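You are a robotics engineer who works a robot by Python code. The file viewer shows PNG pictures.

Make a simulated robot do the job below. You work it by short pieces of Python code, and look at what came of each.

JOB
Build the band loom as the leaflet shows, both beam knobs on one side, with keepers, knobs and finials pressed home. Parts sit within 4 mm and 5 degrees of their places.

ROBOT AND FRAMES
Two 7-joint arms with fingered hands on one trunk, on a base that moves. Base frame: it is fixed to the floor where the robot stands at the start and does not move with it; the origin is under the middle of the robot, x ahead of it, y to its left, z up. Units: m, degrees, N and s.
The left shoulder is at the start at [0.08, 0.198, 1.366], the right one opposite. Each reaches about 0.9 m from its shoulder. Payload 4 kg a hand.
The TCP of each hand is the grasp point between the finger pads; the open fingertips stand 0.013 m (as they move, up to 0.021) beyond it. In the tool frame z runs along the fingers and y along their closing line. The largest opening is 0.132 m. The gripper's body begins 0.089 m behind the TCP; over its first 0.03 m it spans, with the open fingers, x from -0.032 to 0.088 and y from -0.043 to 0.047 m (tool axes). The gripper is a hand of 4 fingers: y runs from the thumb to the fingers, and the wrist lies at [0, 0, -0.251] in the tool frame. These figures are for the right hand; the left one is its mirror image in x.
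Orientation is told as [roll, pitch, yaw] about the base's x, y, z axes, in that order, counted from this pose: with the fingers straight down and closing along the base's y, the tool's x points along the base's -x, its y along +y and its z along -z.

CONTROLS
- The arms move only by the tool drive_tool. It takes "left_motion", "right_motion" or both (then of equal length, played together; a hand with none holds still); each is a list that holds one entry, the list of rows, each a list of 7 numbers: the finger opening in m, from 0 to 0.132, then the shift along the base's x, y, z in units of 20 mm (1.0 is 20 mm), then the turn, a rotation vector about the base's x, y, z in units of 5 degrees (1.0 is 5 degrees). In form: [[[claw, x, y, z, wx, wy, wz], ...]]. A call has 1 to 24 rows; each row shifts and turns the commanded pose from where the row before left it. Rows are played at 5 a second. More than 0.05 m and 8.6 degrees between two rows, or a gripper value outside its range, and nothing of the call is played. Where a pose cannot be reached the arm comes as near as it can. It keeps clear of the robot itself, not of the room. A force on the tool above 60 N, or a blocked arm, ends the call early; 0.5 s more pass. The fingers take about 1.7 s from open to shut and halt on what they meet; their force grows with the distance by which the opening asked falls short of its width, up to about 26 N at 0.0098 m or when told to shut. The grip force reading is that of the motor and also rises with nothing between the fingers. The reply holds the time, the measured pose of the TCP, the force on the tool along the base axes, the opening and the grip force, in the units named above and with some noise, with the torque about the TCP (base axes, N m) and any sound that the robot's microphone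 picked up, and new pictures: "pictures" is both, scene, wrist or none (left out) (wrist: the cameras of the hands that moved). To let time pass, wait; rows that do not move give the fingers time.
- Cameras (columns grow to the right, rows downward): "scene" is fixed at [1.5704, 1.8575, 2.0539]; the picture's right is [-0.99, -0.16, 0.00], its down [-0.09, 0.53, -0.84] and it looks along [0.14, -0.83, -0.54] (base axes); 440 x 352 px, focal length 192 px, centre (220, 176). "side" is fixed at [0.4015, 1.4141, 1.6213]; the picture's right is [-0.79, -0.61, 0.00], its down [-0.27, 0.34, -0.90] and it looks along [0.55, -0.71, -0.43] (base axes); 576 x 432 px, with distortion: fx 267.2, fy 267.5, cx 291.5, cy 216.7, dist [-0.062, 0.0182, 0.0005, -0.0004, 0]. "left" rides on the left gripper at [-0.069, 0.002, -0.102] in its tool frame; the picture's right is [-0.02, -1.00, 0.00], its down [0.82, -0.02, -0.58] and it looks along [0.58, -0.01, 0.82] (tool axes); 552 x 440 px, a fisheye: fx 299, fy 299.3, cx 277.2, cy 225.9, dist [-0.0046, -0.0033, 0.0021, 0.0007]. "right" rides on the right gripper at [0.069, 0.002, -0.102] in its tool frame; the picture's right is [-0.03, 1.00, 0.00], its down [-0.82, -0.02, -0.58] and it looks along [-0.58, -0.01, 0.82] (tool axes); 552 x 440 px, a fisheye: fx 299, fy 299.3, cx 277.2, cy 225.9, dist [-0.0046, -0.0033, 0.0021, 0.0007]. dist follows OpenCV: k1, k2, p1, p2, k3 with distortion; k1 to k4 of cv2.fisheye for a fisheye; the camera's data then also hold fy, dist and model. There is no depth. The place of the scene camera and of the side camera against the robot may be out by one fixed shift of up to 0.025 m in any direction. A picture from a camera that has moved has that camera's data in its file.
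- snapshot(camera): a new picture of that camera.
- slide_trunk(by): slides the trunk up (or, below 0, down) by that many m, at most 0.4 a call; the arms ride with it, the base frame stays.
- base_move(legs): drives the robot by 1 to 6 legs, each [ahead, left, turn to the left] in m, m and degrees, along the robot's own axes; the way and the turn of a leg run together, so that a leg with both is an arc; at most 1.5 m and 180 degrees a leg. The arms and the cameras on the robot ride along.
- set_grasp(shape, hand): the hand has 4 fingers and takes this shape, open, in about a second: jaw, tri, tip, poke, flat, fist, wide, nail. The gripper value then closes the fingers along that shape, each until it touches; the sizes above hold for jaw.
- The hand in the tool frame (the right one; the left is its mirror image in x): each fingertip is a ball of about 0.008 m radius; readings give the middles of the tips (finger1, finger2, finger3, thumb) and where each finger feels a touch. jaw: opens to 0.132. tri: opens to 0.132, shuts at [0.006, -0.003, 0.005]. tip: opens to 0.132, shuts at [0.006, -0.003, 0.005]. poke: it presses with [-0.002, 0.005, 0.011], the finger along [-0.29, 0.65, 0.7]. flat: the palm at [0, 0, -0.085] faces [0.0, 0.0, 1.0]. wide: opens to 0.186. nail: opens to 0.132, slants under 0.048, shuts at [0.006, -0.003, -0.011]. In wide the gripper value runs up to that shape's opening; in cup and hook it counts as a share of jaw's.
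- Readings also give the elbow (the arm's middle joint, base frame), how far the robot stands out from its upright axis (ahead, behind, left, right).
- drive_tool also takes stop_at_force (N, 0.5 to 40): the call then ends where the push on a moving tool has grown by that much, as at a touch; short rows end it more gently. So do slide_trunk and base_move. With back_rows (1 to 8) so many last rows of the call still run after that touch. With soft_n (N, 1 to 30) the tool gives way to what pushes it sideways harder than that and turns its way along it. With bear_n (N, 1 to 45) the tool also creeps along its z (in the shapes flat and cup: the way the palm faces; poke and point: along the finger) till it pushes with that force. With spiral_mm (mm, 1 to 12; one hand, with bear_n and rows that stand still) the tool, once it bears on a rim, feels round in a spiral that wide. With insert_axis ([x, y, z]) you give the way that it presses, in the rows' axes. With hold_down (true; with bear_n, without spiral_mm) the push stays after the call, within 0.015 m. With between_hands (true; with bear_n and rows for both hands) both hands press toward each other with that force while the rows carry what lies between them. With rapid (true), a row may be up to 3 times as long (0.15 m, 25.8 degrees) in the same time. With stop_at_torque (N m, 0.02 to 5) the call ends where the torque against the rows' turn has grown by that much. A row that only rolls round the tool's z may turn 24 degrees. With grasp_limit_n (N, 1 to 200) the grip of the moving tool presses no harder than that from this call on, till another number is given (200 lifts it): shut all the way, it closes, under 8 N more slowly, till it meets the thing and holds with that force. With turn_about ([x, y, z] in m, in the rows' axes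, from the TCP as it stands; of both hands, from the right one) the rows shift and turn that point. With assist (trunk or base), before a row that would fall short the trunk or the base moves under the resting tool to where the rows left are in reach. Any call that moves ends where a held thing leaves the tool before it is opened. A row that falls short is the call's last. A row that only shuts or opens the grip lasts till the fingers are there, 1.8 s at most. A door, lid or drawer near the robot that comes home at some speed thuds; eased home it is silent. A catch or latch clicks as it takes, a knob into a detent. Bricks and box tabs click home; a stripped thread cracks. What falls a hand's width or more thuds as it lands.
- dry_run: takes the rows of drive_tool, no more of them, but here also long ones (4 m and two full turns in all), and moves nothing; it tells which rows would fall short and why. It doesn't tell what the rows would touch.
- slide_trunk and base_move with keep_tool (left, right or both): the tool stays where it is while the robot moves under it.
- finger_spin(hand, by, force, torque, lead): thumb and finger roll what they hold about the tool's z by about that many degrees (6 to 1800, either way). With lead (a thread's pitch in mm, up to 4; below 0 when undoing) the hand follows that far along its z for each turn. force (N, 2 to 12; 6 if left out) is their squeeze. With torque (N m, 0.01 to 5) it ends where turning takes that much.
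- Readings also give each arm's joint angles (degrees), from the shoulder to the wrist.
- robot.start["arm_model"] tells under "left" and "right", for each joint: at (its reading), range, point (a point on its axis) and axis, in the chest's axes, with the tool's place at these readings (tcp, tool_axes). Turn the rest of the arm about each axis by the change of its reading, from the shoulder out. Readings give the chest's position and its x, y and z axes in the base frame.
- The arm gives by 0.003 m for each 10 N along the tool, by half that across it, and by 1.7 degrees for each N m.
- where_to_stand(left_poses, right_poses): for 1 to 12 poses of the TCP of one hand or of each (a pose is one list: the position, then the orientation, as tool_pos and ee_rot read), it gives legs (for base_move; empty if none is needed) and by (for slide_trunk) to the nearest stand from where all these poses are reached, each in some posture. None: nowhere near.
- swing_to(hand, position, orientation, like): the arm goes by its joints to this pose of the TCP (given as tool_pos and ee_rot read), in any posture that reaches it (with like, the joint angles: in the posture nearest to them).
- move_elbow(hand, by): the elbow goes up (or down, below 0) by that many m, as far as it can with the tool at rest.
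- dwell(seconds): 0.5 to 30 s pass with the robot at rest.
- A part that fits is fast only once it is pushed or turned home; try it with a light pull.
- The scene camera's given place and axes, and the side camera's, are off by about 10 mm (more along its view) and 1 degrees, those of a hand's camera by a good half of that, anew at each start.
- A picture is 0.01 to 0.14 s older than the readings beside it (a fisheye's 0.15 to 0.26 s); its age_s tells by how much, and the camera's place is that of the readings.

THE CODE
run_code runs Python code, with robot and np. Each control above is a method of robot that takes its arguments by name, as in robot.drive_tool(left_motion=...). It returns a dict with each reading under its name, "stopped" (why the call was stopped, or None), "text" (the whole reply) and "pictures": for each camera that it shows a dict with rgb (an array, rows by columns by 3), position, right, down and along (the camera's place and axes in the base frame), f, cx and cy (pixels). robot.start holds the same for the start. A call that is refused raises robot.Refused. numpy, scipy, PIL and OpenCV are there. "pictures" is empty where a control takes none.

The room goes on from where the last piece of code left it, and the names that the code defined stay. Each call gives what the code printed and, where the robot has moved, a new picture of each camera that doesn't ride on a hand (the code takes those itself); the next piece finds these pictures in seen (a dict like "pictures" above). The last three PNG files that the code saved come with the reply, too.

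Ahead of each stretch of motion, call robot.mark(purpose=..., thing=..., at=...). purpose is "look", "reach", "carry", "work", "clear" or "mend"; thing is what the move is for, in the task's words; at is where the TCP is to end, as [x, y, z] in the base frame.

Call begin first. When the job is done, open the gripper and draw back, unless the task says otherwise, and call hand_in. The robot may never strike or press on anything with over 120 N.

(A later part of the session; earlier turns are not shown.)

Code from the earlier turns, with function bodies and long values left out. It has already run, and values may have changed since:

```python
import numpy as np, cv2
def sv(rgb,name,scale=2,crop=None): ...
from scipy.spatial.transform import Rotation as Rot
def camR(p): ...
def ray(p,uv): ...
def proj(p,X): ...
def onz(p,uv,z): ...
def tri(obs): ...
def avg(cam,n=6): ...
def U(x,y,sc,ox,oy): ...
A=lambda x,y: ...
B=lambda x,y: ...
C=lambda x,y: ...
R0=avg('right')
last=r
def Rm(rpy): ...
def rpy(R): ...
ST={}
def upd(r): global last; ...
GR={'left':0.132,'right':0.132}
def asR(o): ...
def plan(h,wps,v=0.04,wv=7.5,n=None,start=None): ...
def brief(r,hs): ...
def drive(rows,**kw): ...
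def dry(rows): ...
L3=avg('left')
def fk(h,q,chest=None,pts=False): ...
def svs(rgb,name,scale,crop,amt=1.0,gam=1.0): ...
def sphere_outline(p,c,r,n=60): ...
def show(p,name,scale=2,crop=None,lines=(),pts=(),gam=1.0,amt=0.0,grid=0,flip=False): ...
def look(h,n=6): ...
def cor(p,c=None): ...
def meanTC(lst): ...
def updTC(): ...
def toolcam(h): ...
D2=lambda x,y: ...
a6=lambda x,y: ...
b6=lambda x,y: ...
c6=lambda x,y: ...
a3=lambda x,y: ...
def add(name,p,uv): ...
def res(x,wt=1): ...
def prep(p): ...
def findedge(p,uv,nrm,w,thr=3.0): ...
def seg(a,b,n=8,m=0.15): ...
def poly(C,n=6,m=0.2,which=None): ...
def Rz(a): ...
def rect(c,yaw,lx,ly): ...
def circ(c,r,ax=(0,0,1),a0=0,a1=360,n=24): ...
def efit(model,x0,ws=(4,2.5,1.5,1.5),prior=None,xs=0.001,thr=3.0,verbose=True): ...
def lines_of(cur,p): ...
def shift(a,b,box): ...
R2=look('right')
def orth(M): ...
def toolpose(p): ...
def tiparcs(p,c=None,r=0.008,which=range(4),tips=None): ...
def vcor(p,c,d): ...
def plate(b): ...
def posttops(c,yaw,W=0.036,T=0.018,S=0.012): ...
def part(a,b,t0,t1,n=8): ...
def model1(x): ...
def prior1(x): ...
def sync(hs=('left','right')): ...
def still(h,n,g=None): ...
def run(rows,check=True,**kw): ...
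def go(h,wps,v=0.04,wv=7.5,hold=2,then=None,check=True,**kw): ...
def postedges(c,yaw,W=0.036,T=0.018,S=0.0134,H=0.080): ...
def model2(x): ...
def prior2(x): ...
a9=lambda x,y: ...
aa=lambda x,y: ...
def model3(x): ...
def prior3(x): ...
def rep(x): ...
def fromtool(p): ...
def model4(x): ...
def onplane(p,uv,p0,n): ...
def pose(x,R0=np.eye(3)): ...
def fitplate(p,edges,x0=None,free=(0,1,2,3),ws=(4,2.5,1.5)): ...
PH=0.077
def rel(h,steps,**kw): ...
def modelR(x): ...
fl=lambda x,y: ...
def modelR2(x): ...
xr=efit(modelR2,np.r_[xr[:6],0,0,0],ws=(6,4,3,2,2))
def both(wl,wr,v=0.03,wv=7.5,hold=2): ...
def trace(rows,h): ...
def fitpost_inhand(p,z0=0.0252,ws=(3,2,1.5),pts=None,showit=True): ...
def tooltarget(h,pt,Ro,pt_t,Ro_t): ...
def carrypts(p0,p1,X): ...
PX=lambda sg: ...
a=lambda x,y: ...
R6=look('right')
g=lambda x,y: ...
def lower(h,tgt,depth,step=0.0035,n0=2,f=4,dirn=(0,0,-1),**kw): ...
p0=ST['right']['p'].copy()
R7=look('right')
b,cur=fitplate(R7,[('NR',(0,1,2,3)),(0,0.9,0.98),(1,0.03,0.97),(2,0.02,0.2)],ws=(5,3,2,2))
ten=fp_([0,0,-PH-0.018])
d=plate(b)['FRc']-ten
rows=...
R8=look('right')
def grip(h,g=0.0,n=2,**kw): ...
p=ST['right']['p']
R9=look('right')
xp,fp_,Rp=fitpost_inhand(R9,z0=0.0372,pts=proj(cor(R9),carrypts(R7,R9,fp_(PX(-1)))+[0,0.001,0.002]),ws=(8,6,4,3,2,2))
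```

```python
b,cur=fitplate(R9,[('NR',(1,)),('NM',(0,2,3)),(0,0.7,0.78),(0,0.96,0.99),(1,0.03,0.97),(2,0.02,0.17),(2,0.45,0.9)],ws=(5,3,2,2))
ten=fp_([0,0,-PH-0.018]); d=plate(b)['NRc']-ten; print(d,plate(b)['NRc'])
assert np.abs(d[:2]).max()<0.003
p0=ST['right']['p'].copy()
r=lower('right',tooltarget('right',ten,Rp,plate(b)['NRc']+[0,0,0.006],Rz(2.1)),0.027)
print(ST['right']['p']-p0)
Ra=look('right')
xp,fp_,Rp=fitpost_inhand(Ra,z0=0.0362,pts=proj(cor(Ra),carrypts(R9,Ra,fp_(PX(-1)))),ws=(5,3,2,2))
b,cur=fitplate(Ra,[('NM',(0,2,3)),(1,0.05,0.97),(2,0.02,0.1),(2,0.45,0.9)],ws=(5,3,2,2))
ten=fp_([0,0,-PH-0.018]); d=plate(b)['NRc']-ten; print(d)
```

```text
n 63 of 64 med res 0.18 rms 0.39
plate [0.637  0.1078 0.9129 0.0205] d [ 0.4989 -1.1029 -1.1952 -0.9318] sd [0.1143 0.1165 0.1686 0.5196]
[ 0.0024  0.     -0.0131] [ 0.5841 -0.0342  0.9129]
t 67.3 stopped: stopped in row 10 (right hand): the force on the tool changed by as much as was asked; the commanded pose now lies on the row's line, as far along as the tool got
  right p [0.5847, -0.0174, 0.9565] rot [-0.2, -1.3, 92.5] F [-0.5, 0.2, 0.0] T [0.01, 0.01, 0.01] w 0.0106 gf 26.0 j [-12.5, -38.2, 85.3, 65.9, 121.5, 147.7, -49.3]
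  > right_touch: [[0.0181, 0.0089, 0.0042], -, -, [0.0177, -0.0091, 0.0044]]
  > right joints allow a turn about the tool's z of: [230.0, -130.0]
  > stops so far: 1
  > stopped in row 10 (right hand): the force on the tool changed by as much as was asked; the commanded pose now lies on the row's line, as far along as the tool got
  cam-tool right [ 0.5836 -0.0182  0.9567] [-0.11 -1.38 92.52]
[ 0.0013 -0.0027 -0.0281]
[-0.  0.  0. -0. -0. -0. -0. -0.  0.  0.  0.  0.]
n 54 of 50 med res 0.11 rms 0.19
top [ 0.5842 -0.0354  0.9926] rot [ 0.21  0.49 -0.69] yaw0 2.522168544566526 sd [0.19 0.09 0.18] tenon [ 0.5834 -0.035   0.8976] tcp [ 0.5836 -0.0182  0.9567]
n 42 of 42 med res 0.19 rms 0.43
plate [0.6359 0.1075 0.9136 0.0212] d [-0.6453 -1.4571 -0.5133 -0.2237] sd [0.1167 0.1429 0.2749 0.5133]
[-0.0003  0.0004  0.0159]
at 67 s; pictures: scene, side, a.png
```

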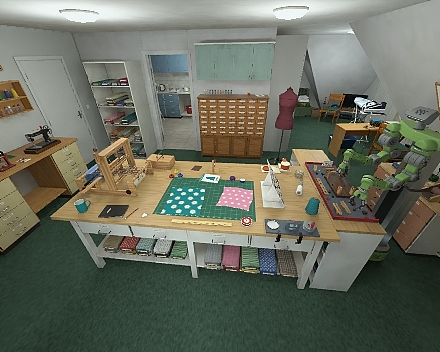

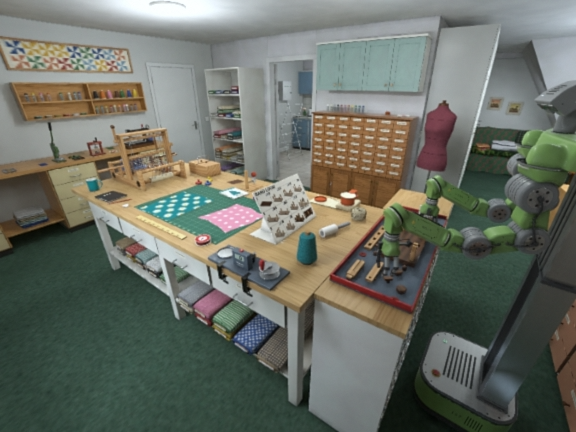

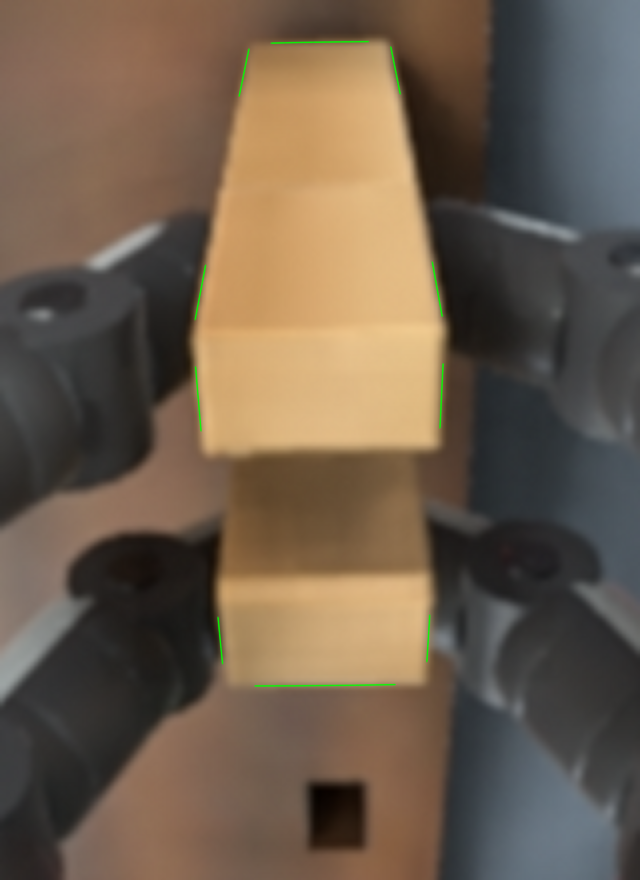

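```python
c3=lambda x,y:U(x,y,10,480,215)
print('b1 near',*tri([(cor(R2),D2(76,316)),(cor(L3),D2(1040,823))]))
print('b1 far',onz(cor(L3),c3(522,1048),0.91))
print('b2 far',onz(cor(R2),D2(109,576),0.91),'b2 body near',onz(cor(R2),D2(18,412),0.91),'b1 body near',onz(cor(R2),D2(103,398),0.91))
print('b2 near',onz(cor(R0),D2(100,100),0.91))
print('kC',onz(cor(R9),[D2(128,30),D2(96,68),D2(148,123),D2(181,88)],0.911),'kD',onz(cor(R9),[D2(22,52),D2(9,142)],0.911))
show(R2,'a.png',8,(0,145,110,360),amt=1.0)
```

```text
b1 near [ 0.5353 -0.1545  0.9097] [array([-1.2,  0.7]), array([-0.7,  0. ])]
b1 far [[ 0.6925 -0.1467  0.91  ]]
b2 far [[ 0.69   -0.2191  0.91  ]] b2 body near [[ 0.577  -0.2239  0.91  ]] b1 body near [[ 0.5748 -0.1536  0.91  ]]
b2 near [[ 0.2799 -0.2109  0.91  ]]
kC [[ 0.7253 -0.1342  0.911 ]
 [ 0.7417 -0.1247  0.911 ]
 [ 0.7203 -0.0983  0.911 ]
 [ 0.7047 -0.1072  0.911 ]] kD [[ 0.7808 -0.1441  0.911 ]
 [ 0.7956 -0.1105  0.911 ]]
at 67 s; pictures: a.png
```

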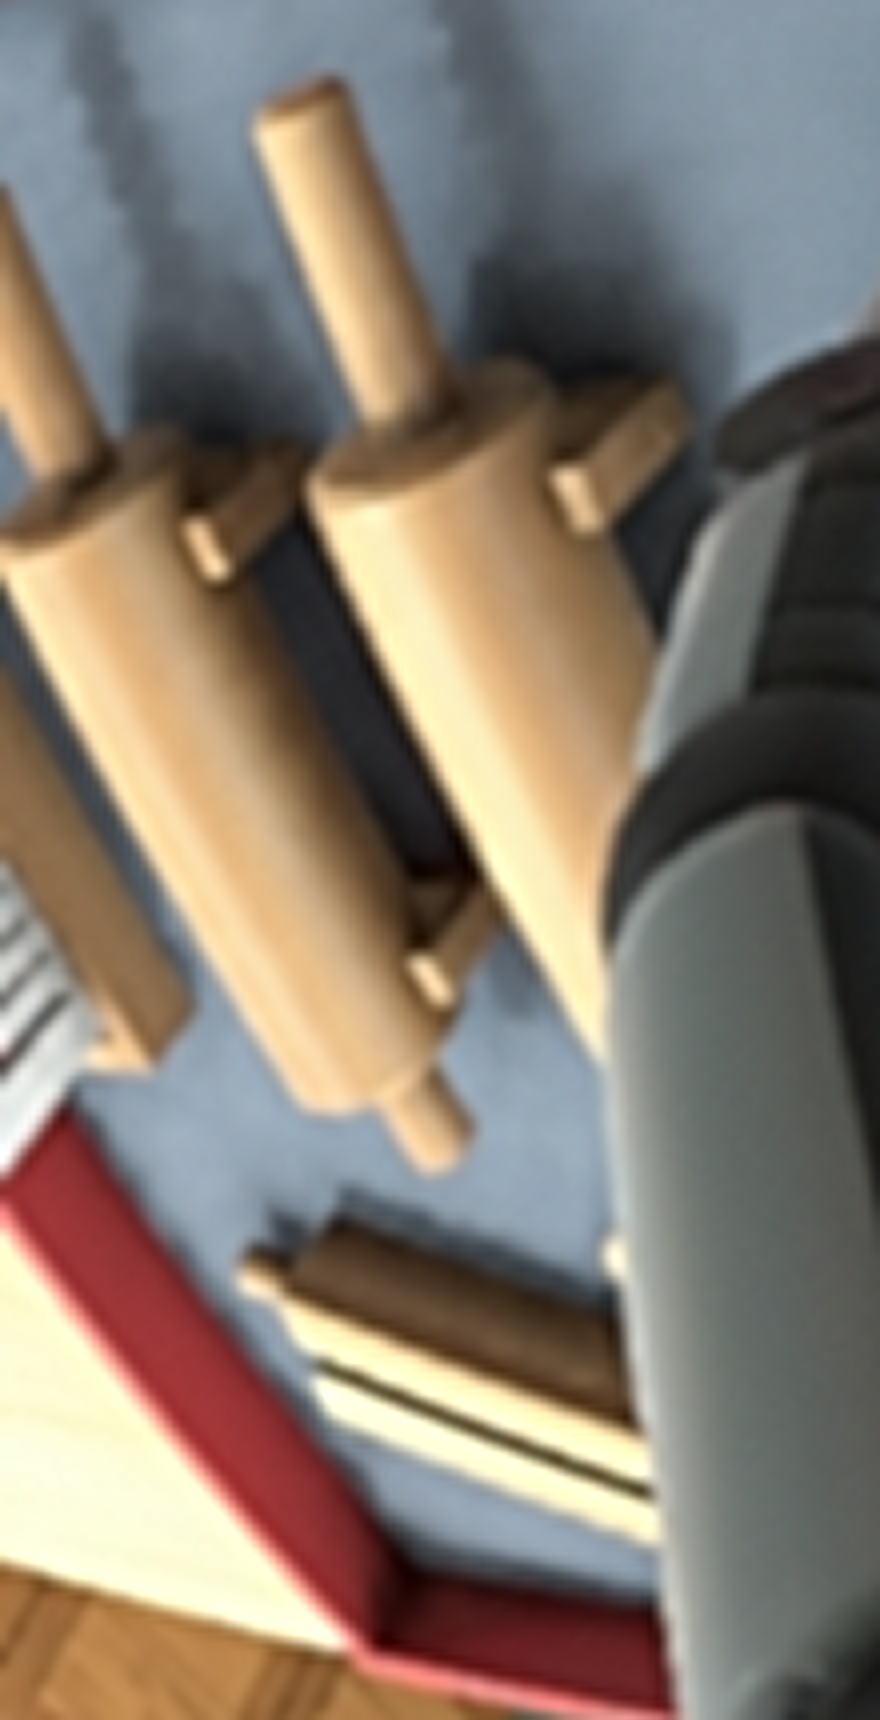

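```python
robot.mark(purpose='reach',thing='first beam',at=[0.625,-0.151,0.914])
p=ST['right']['p']
rows=still('right',1,0.042); GR['right']=0.042
rows+=plan('right',[(p+[0.001,-0.03,0.022],[0,0,92]),(p+[0.006,-0.068,0.032],[0,0,88]),([0.615,-0.13,0.985],[0,0,45],0.046),([0.625,-0.151,0.962],[0,0,2.5],0.05)],v=0.027)+still('right',2,0.05)
r=run({'right':rows})
Rb=look('right');show(Rb,'r.png',flip=True)
```

```text
t 72.5 stopped: None
  right p [0.6245, -0.1508, 0.9612] rot [0.0, -0.2, 2.6] F [0.0, -0.1, 0.2] T [0.01, -0.01, 0.0] w 0.0489 gf 0.0 j [8.2, -24.7, 75.3, 64.1, 116.5, 152.1, 15.8]
  > left_mean force: [0.03, 0.36, -0.59]
  > right_mean force: [-0.04, -0.09, -0.23]
  > right joints allow a turn about the tool's z of: [160.0, -200.0]
  > stops so far: 1
  cam-tool right [ 0.6247 -0.152   0.9604] [ 0.05 -0.2   2.43]
at 72 s; pictures: scene, side, r.png
```

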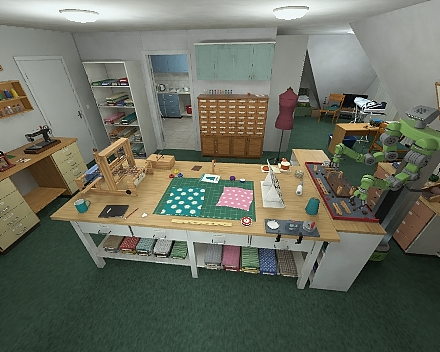

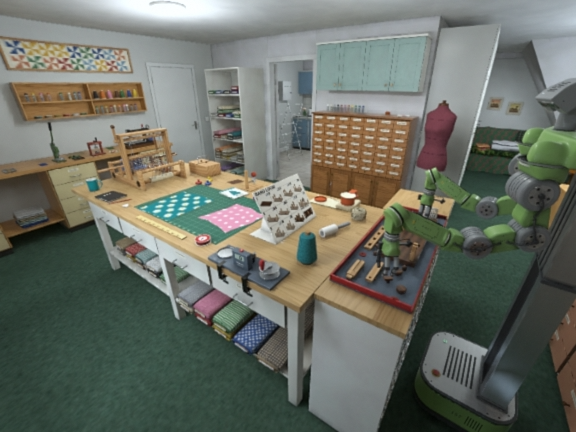

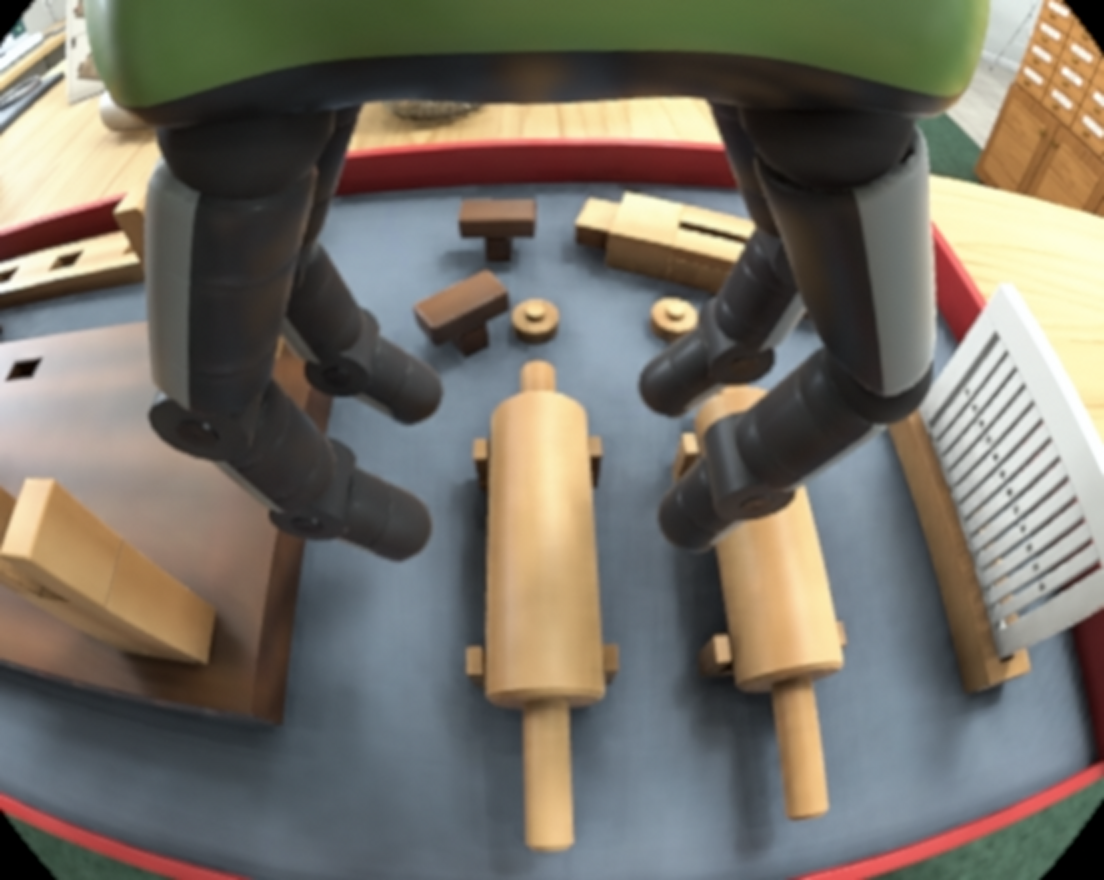

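```python
def cylsil(v,a,b,r,n=8,t0=0.1,t1=0.9,sides=(1,-1)):
    a=np.array(a);b=np.array(b);ax=(b-a)/np.linalg.norm(b-a); w=v['position']-a; w=w-ax*(w@ax); d=np.linalg.norm(w); w/=d; u=np.cross(ax,w)
    c=r/d; s_=np.sqrt(1-c*c)
    return [part(a,b,t0,t1,n)+r*(c*w+sg*s_*u) for sg in sides]
def arc(v,c,ax,r,front=True,half=60,n=8):
    """arc of a circle centred on the side facing the camera (front) or away"""
    ax=np.array(ax,float);ax/=np.linalg.norm(ax); w=v['position']-c; w=w-ax*(w@ax); w/=np.linalg.norm(w); u=np.cross(ax,w)
    t=np.radians(np.linspace(-half,half,n))+(0 if front else np.pi); return c+r*(np.outer(np.cos(t),w)+np.outer(np.sin(t),u))
R2v=lambda:vcor(R2,None,np.r_[xr[6:9]+[-0.0007,-0.001,-0.0005],0,0,0])
def modelB(x):
    z,R_,r_,hb,ll,ls=x[:6]; out=[]
    for k in (0,1):
        c=np.r_[x[6+3*k:8+3*k],z]; ax=Rz(x[8+3*k]*100)@[1,0,0]
        for p,v in((Rb,cor(Rb)),(R2,R2v())):
            ls_=[]
            if p is Rb:
                ls_+=cylsil(v,c-hb*ax,c+hb*ax,R_,t0=0.2,t1=0.7 if k==0 else 0.4)+cylsil(v,c-ll*ax,c-hb*ax,r_)+[arc(v,c-ll*ax,ax,r_,True,45,4)]
                if k==0: ls_+=[arc(v,c+hb*ax,ax,R_,True,70),arc(v,c+ls*ax,ax,r_,True,45,4),arc(v,c-hb*ax,ax,R_,True,70)]
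            else:
                if k==0: ls_+=cylsil(v,c-ll*ax,c-hb*ax,r_,t1=0.6)
                else: ls_+=cylsil(v,c+hb*ax,c+ls*ax,r_,n=4,t0=0.5)
            out+=[(p,proj(v,l)) for l in ls_]
    return out
fl=lambda x,y:np.array([551,439])-D2(x,y)
print(onz(cor(Rb),[fl(550,848),fl(546,703),fl(538,372),fl(809,812),fl(790,680)],0.91))
xb=efit(modelB,[0.91,0.015,0.006,0.047,0.087,0.069,0.6235,-0.152,0.02,0.626,-0.222,0.02],ws=(8,6,4,3,2,2));print(xb,efit.sd)
cur=modelB(xb);show(Rb,'r.png',2,None,lines_of(cur,Rb),flip=True);show(R2,'a.png',4,(0,145,110,360),lines_of(cur,R2))
```

```text
[[ 0.5336 -0.1545  0.91  ]
 [ 0.5733 -0.1531  0.91  ]
 [ 0.6856 -0.1489  0.91  ]
 [ 0.5374 -0.2239  0.91  ]
 [ 0.5763 -0.2215  0.91  ]]
n 112 of 116 med res 0.11 rms 0.41
[ 0.9086  0.016   0.006   0.0462  0.0852  0.0823  0.6195 -0.1511  0.0216  0.6222 -0.2207  0.0212] [0.0002 0.0001 0.     0.0001 0.0002 0.001  0.0001 0.0001 0.0008 0.0003 0.0001 0.0013]
at 72 s; pictures: r.png, a.png
```

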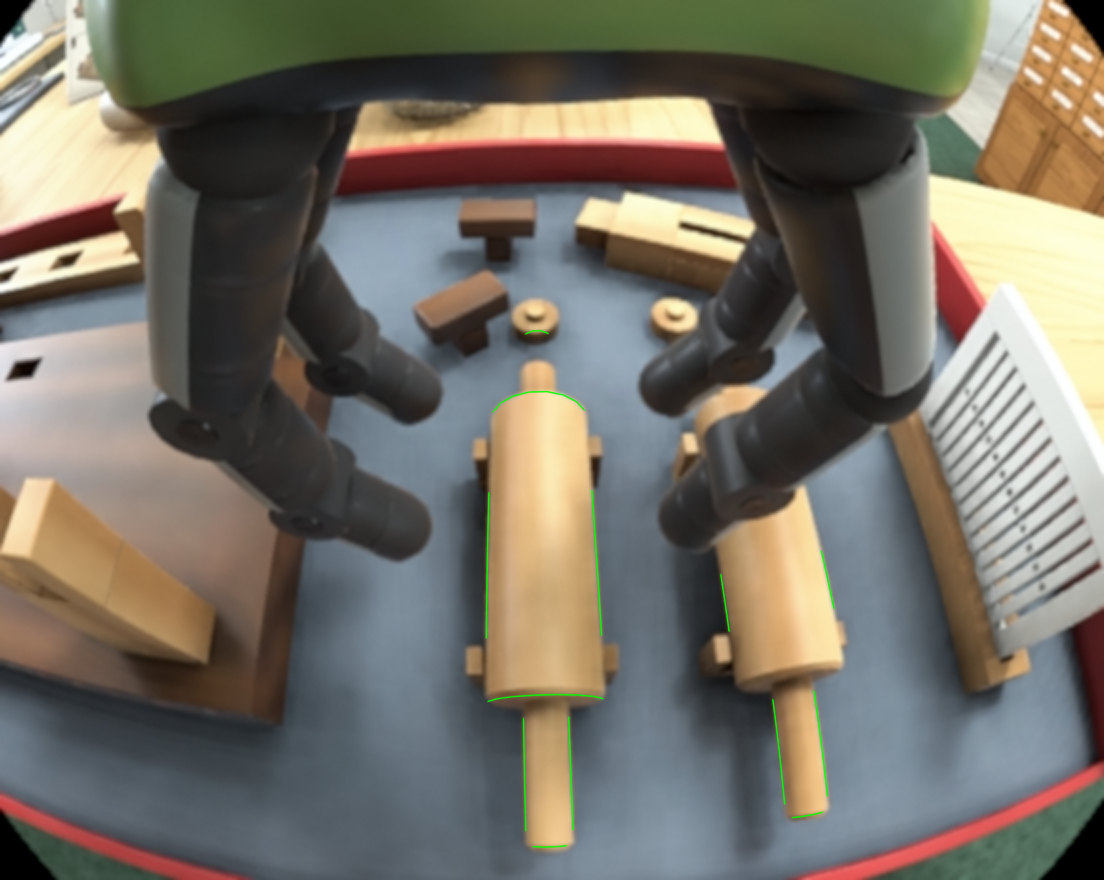

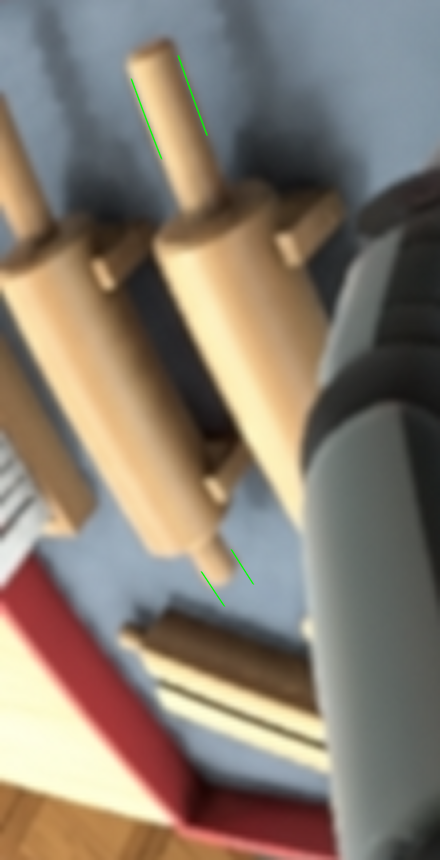

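```python
r=go('right',[([0.6195,-0.1511,0.94],[0,0,2.15],0.048),([0.6195,-0.1511,0.9125],[0,0,2.15],0.044)],v=0.018,hold=1)
r=grip('right')
Rc=look('right')
robot.mark(purpose='carry',thing='first beam',at=[0.6312,0.248,0.973])
p=ST['right']['p']
r=go('right',[(p+[0,0,0.04],),([0.628,-0.135,1.012],),([0.632,-0.06,1.04],),([0.632,0.16,1.04],),([0.6312,0.236,1.032],),([0.6312,0.248,1.012],[0,0,2.1])],v=0.036,hold=3)
Rd=look('right');show(Rd,'r.png',flip=True)
```

```text
t 74.0 stopped: None
  right p [0.6206, -0.1492, 0.913] rot [-0.1, 0.2, 2.5] F [0.0, 0.1, 0.2] T [-0.01, 0.01, -0.01] w 0.0452 gf 0.1 j [8.1, -23.4, 64.9, 68.3, 124.7, 141.7, 24.2]
  > right joints allow a turn about the tool's z of: [160.0, -210.0]
  > stops so far: 1
  cam-tool right [ 0.6187 -0.1498  0.9129] [-0.07  0.11  2.36]
t 75.8 stopped: None
  right p [0.6205, -0.1491, 0.9133] rot [-0.1, 0.2, 2.5] F [0.9, 0.6, 0.0] T [-0.05, 0.03, 0.0] w 0.028 gf 25.8 j [8.1, -23.5, 65.0, 68.3, 124.6, 141.8, 24.2]
  > left_mean force: [0.02, 0.14, -0.12]
  > right_mean force: [0.11, -0.09, -0.02]
  > right_touch: [[0.0177, 0.0161, 0.0038], [-0.0186, 0.016, 0.0032], [-0.0181, -0.0149, 0.0032], [0.0183, -0.0143, 0.003]]
  > right joints allow a turn about the tool's z of: [160.0, -210.0]
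  > stops so far: 1
  cam-tool right [ 0.6186 -0.1497  0.9132] [-0.07  0.1   2.36]
[[0.0178, 0.021, 0.0047], [-0.0176, 0.0208, 0.0038], [-0.018, -0.0198, 0.0034], [0.0177, -0.0201, 0.0037]]
DRY: right hand would fall short: row 6 (row 6: joint 3, 6 at its end (1 is at the shoulder); short by 0.008 m and 0.0 degrees; another posture of the arm reaches the last pose; with assist the robot looks for a place from which the rows are in reach)
Traceback (most recent call last):
  File "code63", line 7, in <module>
    r=go('right',[(p+[0,0,0.04],),([0.628,-0.135,1.012],),([0.632,-0.06,1.04],),([0.632,0.16,1.04],),([0.6312,0.236,1.032],),([0.6312,0.248,1.012],[0,0,2.1])],v=0.036,hold=3)
  File "code28", line 17, in go
    return run({h:rows},check,**kw)
  File "code28", line 10, in run
    if 'every row' not in t: print('DRY:',t); raise RuntimeError('not in reach')
                                              ^^^^^^^^^^^^^^^^^^^^^^^^^^^^^^^^^^
RuntimeError: not in reach
at 76 s; pictures: scene, side
```

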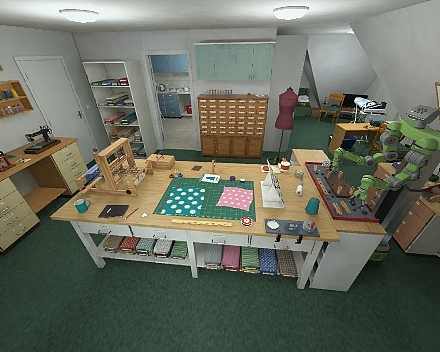

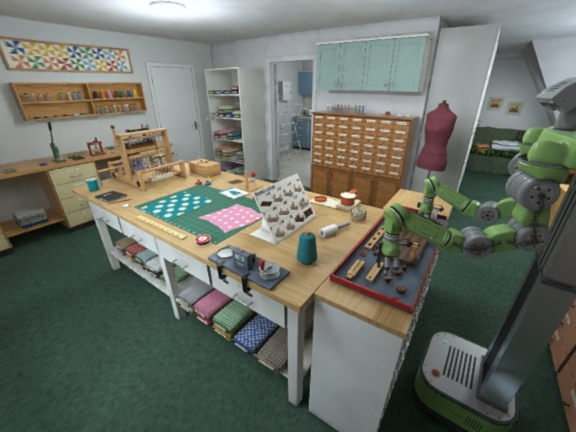

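```python
print(last['trunk travel left (down, up)'])
r=robot.slide_trunk(by=0.06);upd(r);sync();brief(r,['left','right']);print(r['trunk travel left (down, up)'])
r=go('right',[([0.63,-0.13,1.015],),([0.638,-0.06,1.032],),([0.635,0.16,1.032],),([0.6315,0.236,1.028],),([0.6312,0.248,1.012],[0,0,2.1])],v=0.036,hold=3)
Rd=look('right');show(Rd,'r.png',flip=True)
```

```text
[-0.761, 0.079]
t 77.1 stopped: None
  left p [0.6336, 0.4661, 1.0184] rot [0.0, 0.0, -140.8] F [0.1, -0.5, 0.2] T [0.01, 0.01, 0.03] w 0.0417 gf 0.0 j [23.8, -14.9, 73.2, 53.7, 58.6, -146.1, -16.2]
  right p [0.6196, -0.1494, 0.9747] rot [-0.1, 0.2, 2.5] F [-0.2, 0.2, 0.0] T [0.0, 0.0, -0.04] w 0.028 gf 26.3 j [8.1, -23.9, 65.9, 67.9, 124.5, 141.9, 24.1]
  > right_touch: [[0.0178, 0.0164, 0.0036], [-0.0186, 0.0162, 0.0027], [-0.0187, -0.0149, 0.0034], [0.0183, -0.0143, 0.0032]]
  > stops so far: 1
[-0.821, 0.019]
t 81.5 stopped: None
  right p [0.6337, 0.2475, 1.0127] rot [0.0, 0.3, 2.0] F [-0.3, 0.3, -0.8] T [0.01, -0.03, -0.02] w 0.028 gf 26.5 j [-42.0, 18.2, 40.2, 50.2, 126.3, 139.9, 76.2]
  > left_mean force: [0.08, -0.15, -0.18]
  > right_mean force: [0.23, 0.29, -0.59]
  > right_touch: [[0.0184, 0.0156, 0.0039], [-0.0177, 0.0164, 0.0025], [-0.0185, -0.0155, 0.0028], [0.0172, -0.0153, 0.0028]]
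  > right joints allow a turn about the tool's z of: [110.0, -260.0]
  > stops so far: 1
  cam-tool right [0.6327 0.2479 1.0118] [-0.11  0.33  2.  ]
at 82 s; pictures: scene, side, r.png
```

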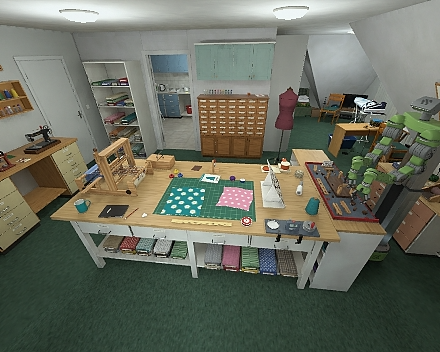

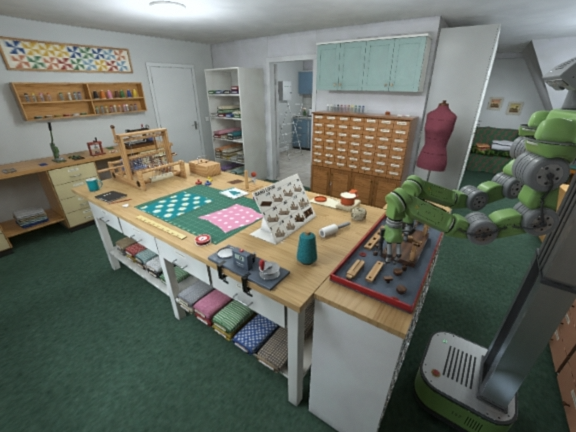

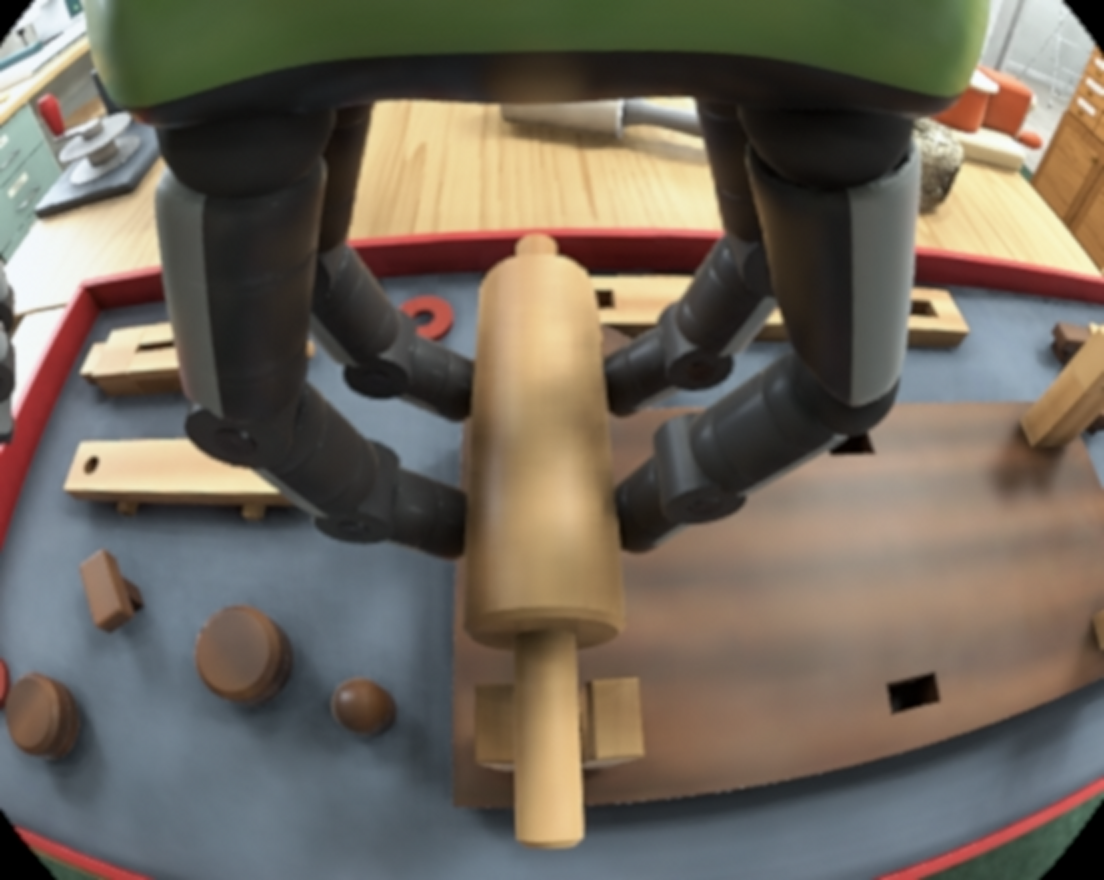

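```python
HB=0.0462
def fitbeam(p,c0,yaw0,ws=(6,4,3,2,2)):
    v=cor(p)
    def m(x):
        c=x[:3]; ax=Rot.from_euler('yz',[x[3],x[4]]).as_matrix()@[1,0,0]
        ls=cylsil(v,c-HB*ax,c+HB*ax,0.016,t0=0.02,t1=0.15,n=4)+cylsil(v,c-HB*ax,c+HB*ax,0.016,t0=0.75,t1=0.95,n=4)+cylsil(v,c-0.0852*ax,c-HB*ax,0.006)+[arc(v,c-0.0852*ax,ax,0.006,True,45,4),arc(v,c+HB*ax,ax,0.016,True,70),arc(v,c-HB*ax,ax,0.016,True,70)]
        return [(p,proj(v,l)) for l in ls]
    x=efit(m,np.r_[c0,0,np.radians(yaw0)],ws=ws); print('beam',x[:3],np.degrees(x[3:]),'sd',efit.sd); return x,m(x)
xbm,cur=fitbeam(Rd,ST['right']['p']+[0.001,-0.0005,-0.004],2)
b,cur2=fitplate(Rd,[('NM',(0,1,2,3)),(2,0.25,0.85),(3,0.02,0.25),(0,0.45,0.85)],ws=(5,3,2,2))
pp=onz(cor(Rd),[fl(476,686),fl(638,677),fl(644,755),fl(477,765)],b[2]+0.078);print(pp,pp.mean(0),plate(b)['NLc'],plate(b)['FLc'])
show(Rd,'r.png',2,None,[u for _,u in cur+cur2]+[proj(cor(Rd),np.r_[t,t[:1]]) for t in posttops(plate(b)['NLc']+[0,0,0.078],2.1)],flip=True)
```

```text
n 47 of 52 med res 0.37 rms 0.55
beam [0.6334 0.2484 1.0098] [-0.5059  1.4498] sd [0.0001 0.0001 0.0002 0.0037 0.0012]
n 47 of 48 med res 0.22 rms 0.39
plate [0.6361 0.1063 0.9127 0.0224] d [-0.449  -2.5724 -1.4145  0.9253] sd [0.1076 0.1432 0.2265 1.0203]
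[[0.5806 0.2623 0.9907]
 [0.5826 0.2265 0.9907]
 [0.5647 0.2258 0.9907]
 [0.5626 0.2615 0.9907]] [0.5726 0.2441 0.9907] [0.5727 0.244  0.9127] [0.6886 0.2485 0.9127]
at 82 s; pictures: r.png
```

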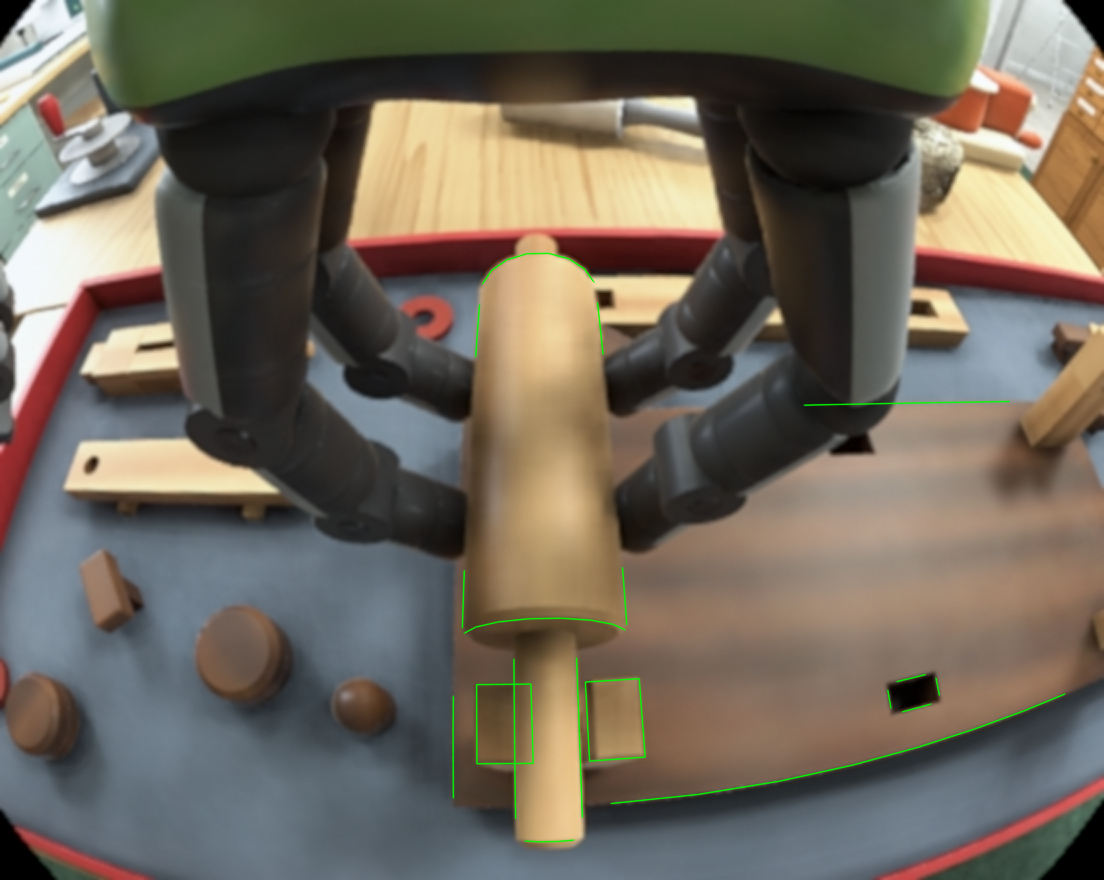

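```python
p0=ST['right']['p'].copy()
r=lower('right',(p0+[-0.0028,-0.002,-0.003],Rz(0.6)@ST['right']['R']),0.039,step=0.004,f=4)
print(ST['right']['p']-p0)
Re=look('right');show(Re,'r.png',flip=True)
```

```text
t 84.4 stopped: None
  right p [0.6316, 0.2483, 0.9709] rot [-0.1, 0.0, 2.5] F [0.2, 0.2, 3.0] T [-0.01, 0.03, 0.02] w 0.028 gf 26.4 j [-42.2, 18.1, 33.8, 52.6, 131.8, 131.7, 81.6]
  > right_touch: [[0.0182, 0.0159, 0.0027], [-0.0182, 0.0166, 0.0026], [-0.018, -0.0164, 0.0029], [0.0176, -0.0153, 0.003]]
  > right joints allow a turn about the tool's z of: [90.0, -260.0]
  > stops so far: 1
  cam-tool right [0.6297 0.2466 0.9724] [-0.11  0.    2.5 ]
[-0.003  -0.0013 -0.0394]
at 84 s; pictures: scene, side, r.png
```

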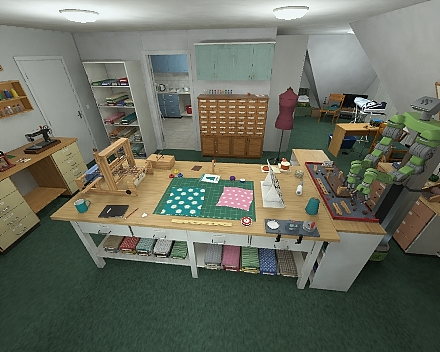

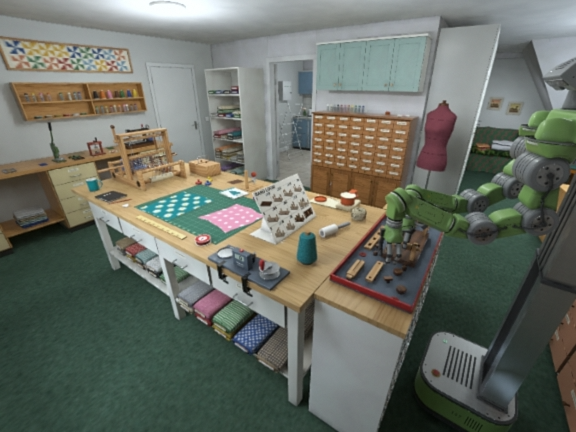

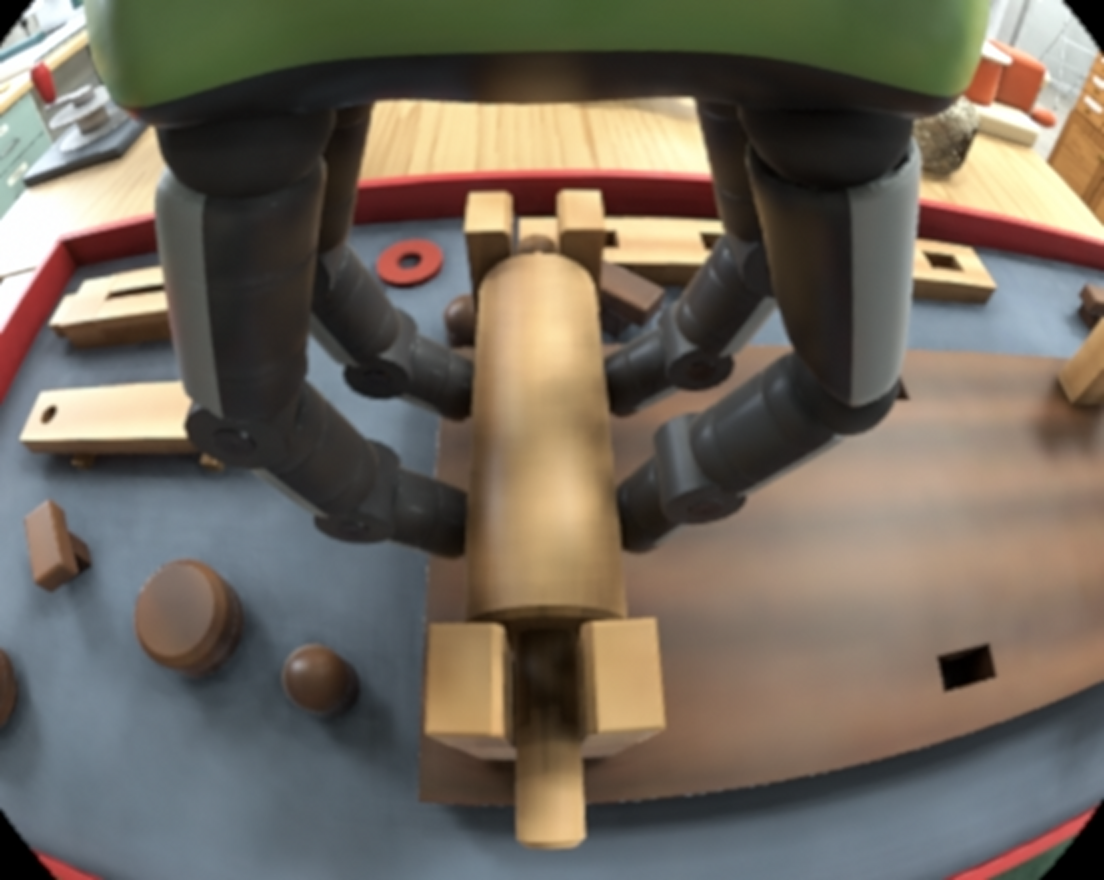

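```python
tc=cor(toolcam('right'))
print('joints',onplane(tc,[fl(188,428),fl(150,415),fl(303,522),fl(930,380),fl(150,200),fl(755,505)],[0.026,0,0],np.array([1.,0,0])))
hb=onz(cor(Rb),[fl(1005,660),fl(925,412),fl(975,693),fl(1030,668)],0.899);print(hb)
nrm=Rz(2.15)@[0,1,0]
print(onplane(cor(Rb),[fl(1005,285),fl(925,412),fl(1005,660),fl(1100,610)],hb[0],nrm))
show(Rb,'a.png',5,(0,70,130,310),amt=1.0,flip=True)
```

```text
joints [[ 0.026   0.0564 -0.044 ]
 [ 0.026   0.062  -0.0478]
 [ 0.026   0.0479 -0.0107]
 [ 0.026  -0.0591 -0.0514]
 [ 0.026   0.0406 -0.085 ]
 [ 0.026  -0.0403 -0.0131]]
[[ 0.5721 -0.3132  0.899 ]
 [ 0.6785 -0.3094  0.899 ]
 [ 0.5632 -0.296   0.899 ]
 [ 0.5668 -0.3253  0.899 ]]
[[ 0.6814 -0.3091  0.9693]
 [ 0.6784 -0.3092  0.8992]
 [ 0.5721 -0.3132  0.899 ]
 [ 0.5725 -0.3132  0.9485]]
at 84 s; pictures: a.png
```

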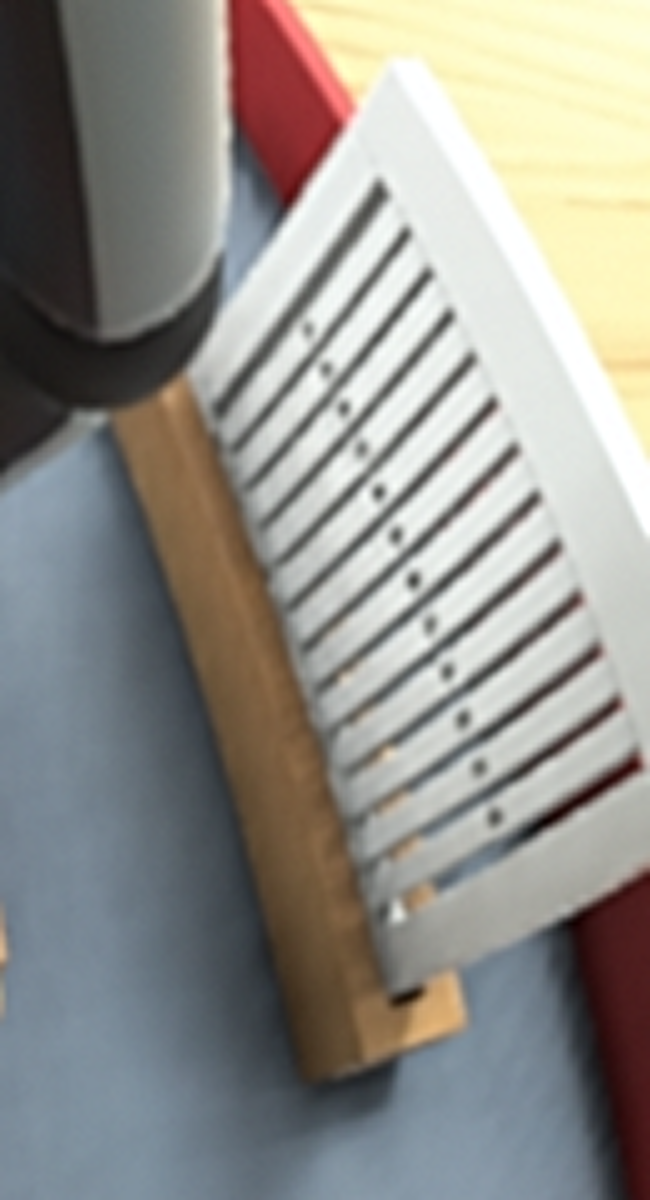

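```python
robot.mark(purpose='reach',thing='second beam',at=[0.6222,-0.2207,0.9125])
p=ST['right']['p']
rows=still('right',1,0.048); GR['right']=0.048
rows+=plan('right',[(p+[0,-0.002,0.028],),(p+[0.002,-0.035,0.046],),([0.636,-0.06,1.015],),([0.626,-0.195,0.985],),([0.6222,-0.2207,0.945],[0,0,2.12]),([0.6222,-0.2207,0.9125],[0,0,2.12],0.046)],v=0.036)+still('right',2,0.046)
r=run({'right':rows})
Rf=look('right');show(Rf,'r.png',flip=True)
xbm,cur=fitbeam(Rf,[0.6222,-0.2207,0.9086],2.12)
```

```text
t 90.5 stopped: None
  right p [0.623, -0.2205, 0.9101] rot [-0.2, 0.1, 2.2] F [0.1, 0.1, 0.5] T [-0.02, 0.0, 0.02] w 0.0453 gf 0.0 j [18.3, -15.0, 50.3, 64.9, 136.2, 124.5, 26.1]
  > left_mean force: [0.01, 0.11, -0.17]
  > right_mean force: [-0.09, -0.23, 0.2]
  > right joints allow a turn about the tool's z of: [150.0, -210.0]
  > stops so far: 1
  cam-tool right [ 0.6229 -0.2217  0.9103] [-0.29  0.09  2.04]
n 52 of 52 med res 0.26 rms 0.42
beam [ 0.6229 -0.2198  0.9085] [-0.3422  2.0393] sd [0.0001 0.0001 0.0002 0.0028 0.0011]
at 91 s; pictures: scene, side, r.png
```

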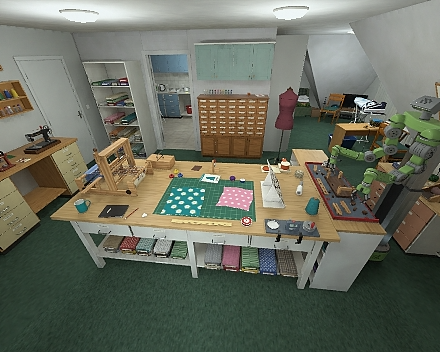

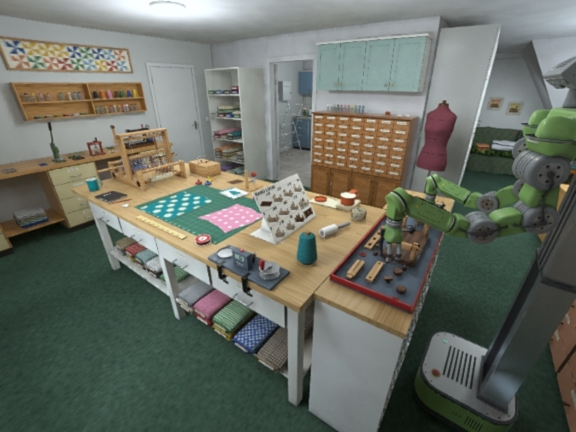

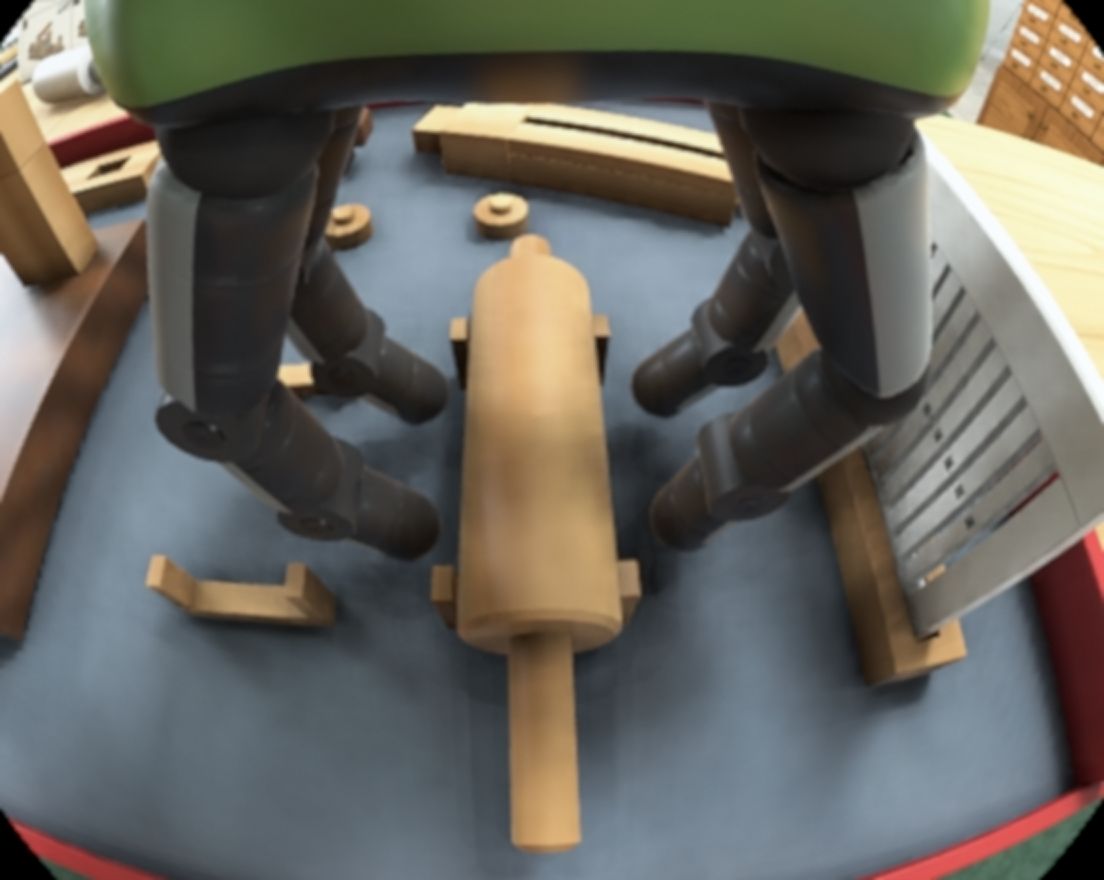

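```python
r=rel('right',[(0,0.0012,0.0015,None,0.036),(0,0,0,None,0.0),(0,0,0),(0,0,0)])
robot.mark(purpose='carry',thing='second beam',at=[0.641,-0.032,0.972])
p=ST['right']['p']
r=go('right',[(p+[0,0,0.04],),([0.63,-0.17,1.005],),([0.64,-0.075,1.028],),([0.641,-0.036,1.022],),([0.641,-0.032,1.01],[0,0,2.1])],v=0.032,hold=3)
Rg=look('right')
xbm,cur=fitbeam(Rg,ST['right']['p']+[0.0,0,-0.003],2)
b,cur2=fitplate(Rg,[('NM',(0,1,2,3)),(2,0.18,0.7),(1,0.75,0.98),(1,0.35,0.5),(0,0.2,0.4)],ws=(5,3,2,2))
print(plate(b)['NRc'],plate(b)['FRc'])
show(Rg,'r.png',2,None,[u for _,u in cur+cur2]+[proj(cor(Rg),np.r_[t,t[:1]]) for t in posttops(plate(b)['NRc']+[0,0,0.078],2.1)],flip=True)
```

```text
t 92.2 stopped: None
  right p [0.6236, -0.2201, 0.9127] rot [-0.2, 0.1, 2.2] F [0.0, -0.2, 0.5] T [-0.01, -0.01, 0.03] w 0.026 gf 26.6 j [18.1, -15.3, 50.6, 65.1, 136.0, 124.8, 26.1]
  > left_mean force: [0.01, 0.14, -0.06]
  > right_mean force: [0.01, -0.36, 0.05]
  > right_touch: [[0.0184, 0.0169, 0.0024], [-0.0183, 0.0156, 0.003], [-0.0181, -0.0151, 0.0041], [0.0172, -0.0144, 0.0036]]
  > right joints allow a turn about the tool's z of: [150.0, -210.0]
  > stops so far: 1
  cam-tool right [ 0.6218 -0.2201  0.9109] [-0.35  0.07  2.05]
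t 95.1 stopped: None
  right p [0.6428, -0.0301, 1.0103] rot [0.2, 0.0, 2.1] F [-0.2, -0.1, -0.5] T [0.01, -0.02, 0.02] w 0.0265 gf 26.9 j [-9.5, -17.3, 65.1, 64.7, 120.7, 147.2, 38.1]
  > left_mean force: [0.54, -0.26, -0.18]
  > right_mean force: [0.46, 0.43, -0.69]
  > right_touch: [[0.018, 0.0154, 0.0027], [-0.0176, 0.0157, 0.0033], [-0.0174, -0.0153, 0.0037], [0.0181, -0.0149, 0.0036]]
  > right joints allow a turn about the tool's z of: [140.0, -220.0]
  > stops so far: 1
  cam-tool right [ 0.6418 -0.0313  1.0101] [ 0.12 -0.05  2.  ]
n 46 of 52 med res 0.3 rms 0.56
beam [ 0.6425 -0.0305  1.0099] [-0.7449  1.6901] sd [0.0001 0.0001 0.0002 0.0031 0.0013]
n 53 of 56 med res 0.18 rms 0.33
plate [0.6361 0.1075 0.9128 0.0204] d [-0.4039 -1.4204 -1.2608 -1.0105] sd [0.1032 0.1154 0.23   1.0356]
[ 0.5832 -0.0345  0.9128] [ 0.6991 -0.0304  0.9128]
at 95 s; pictures: scene, side, r.png
```

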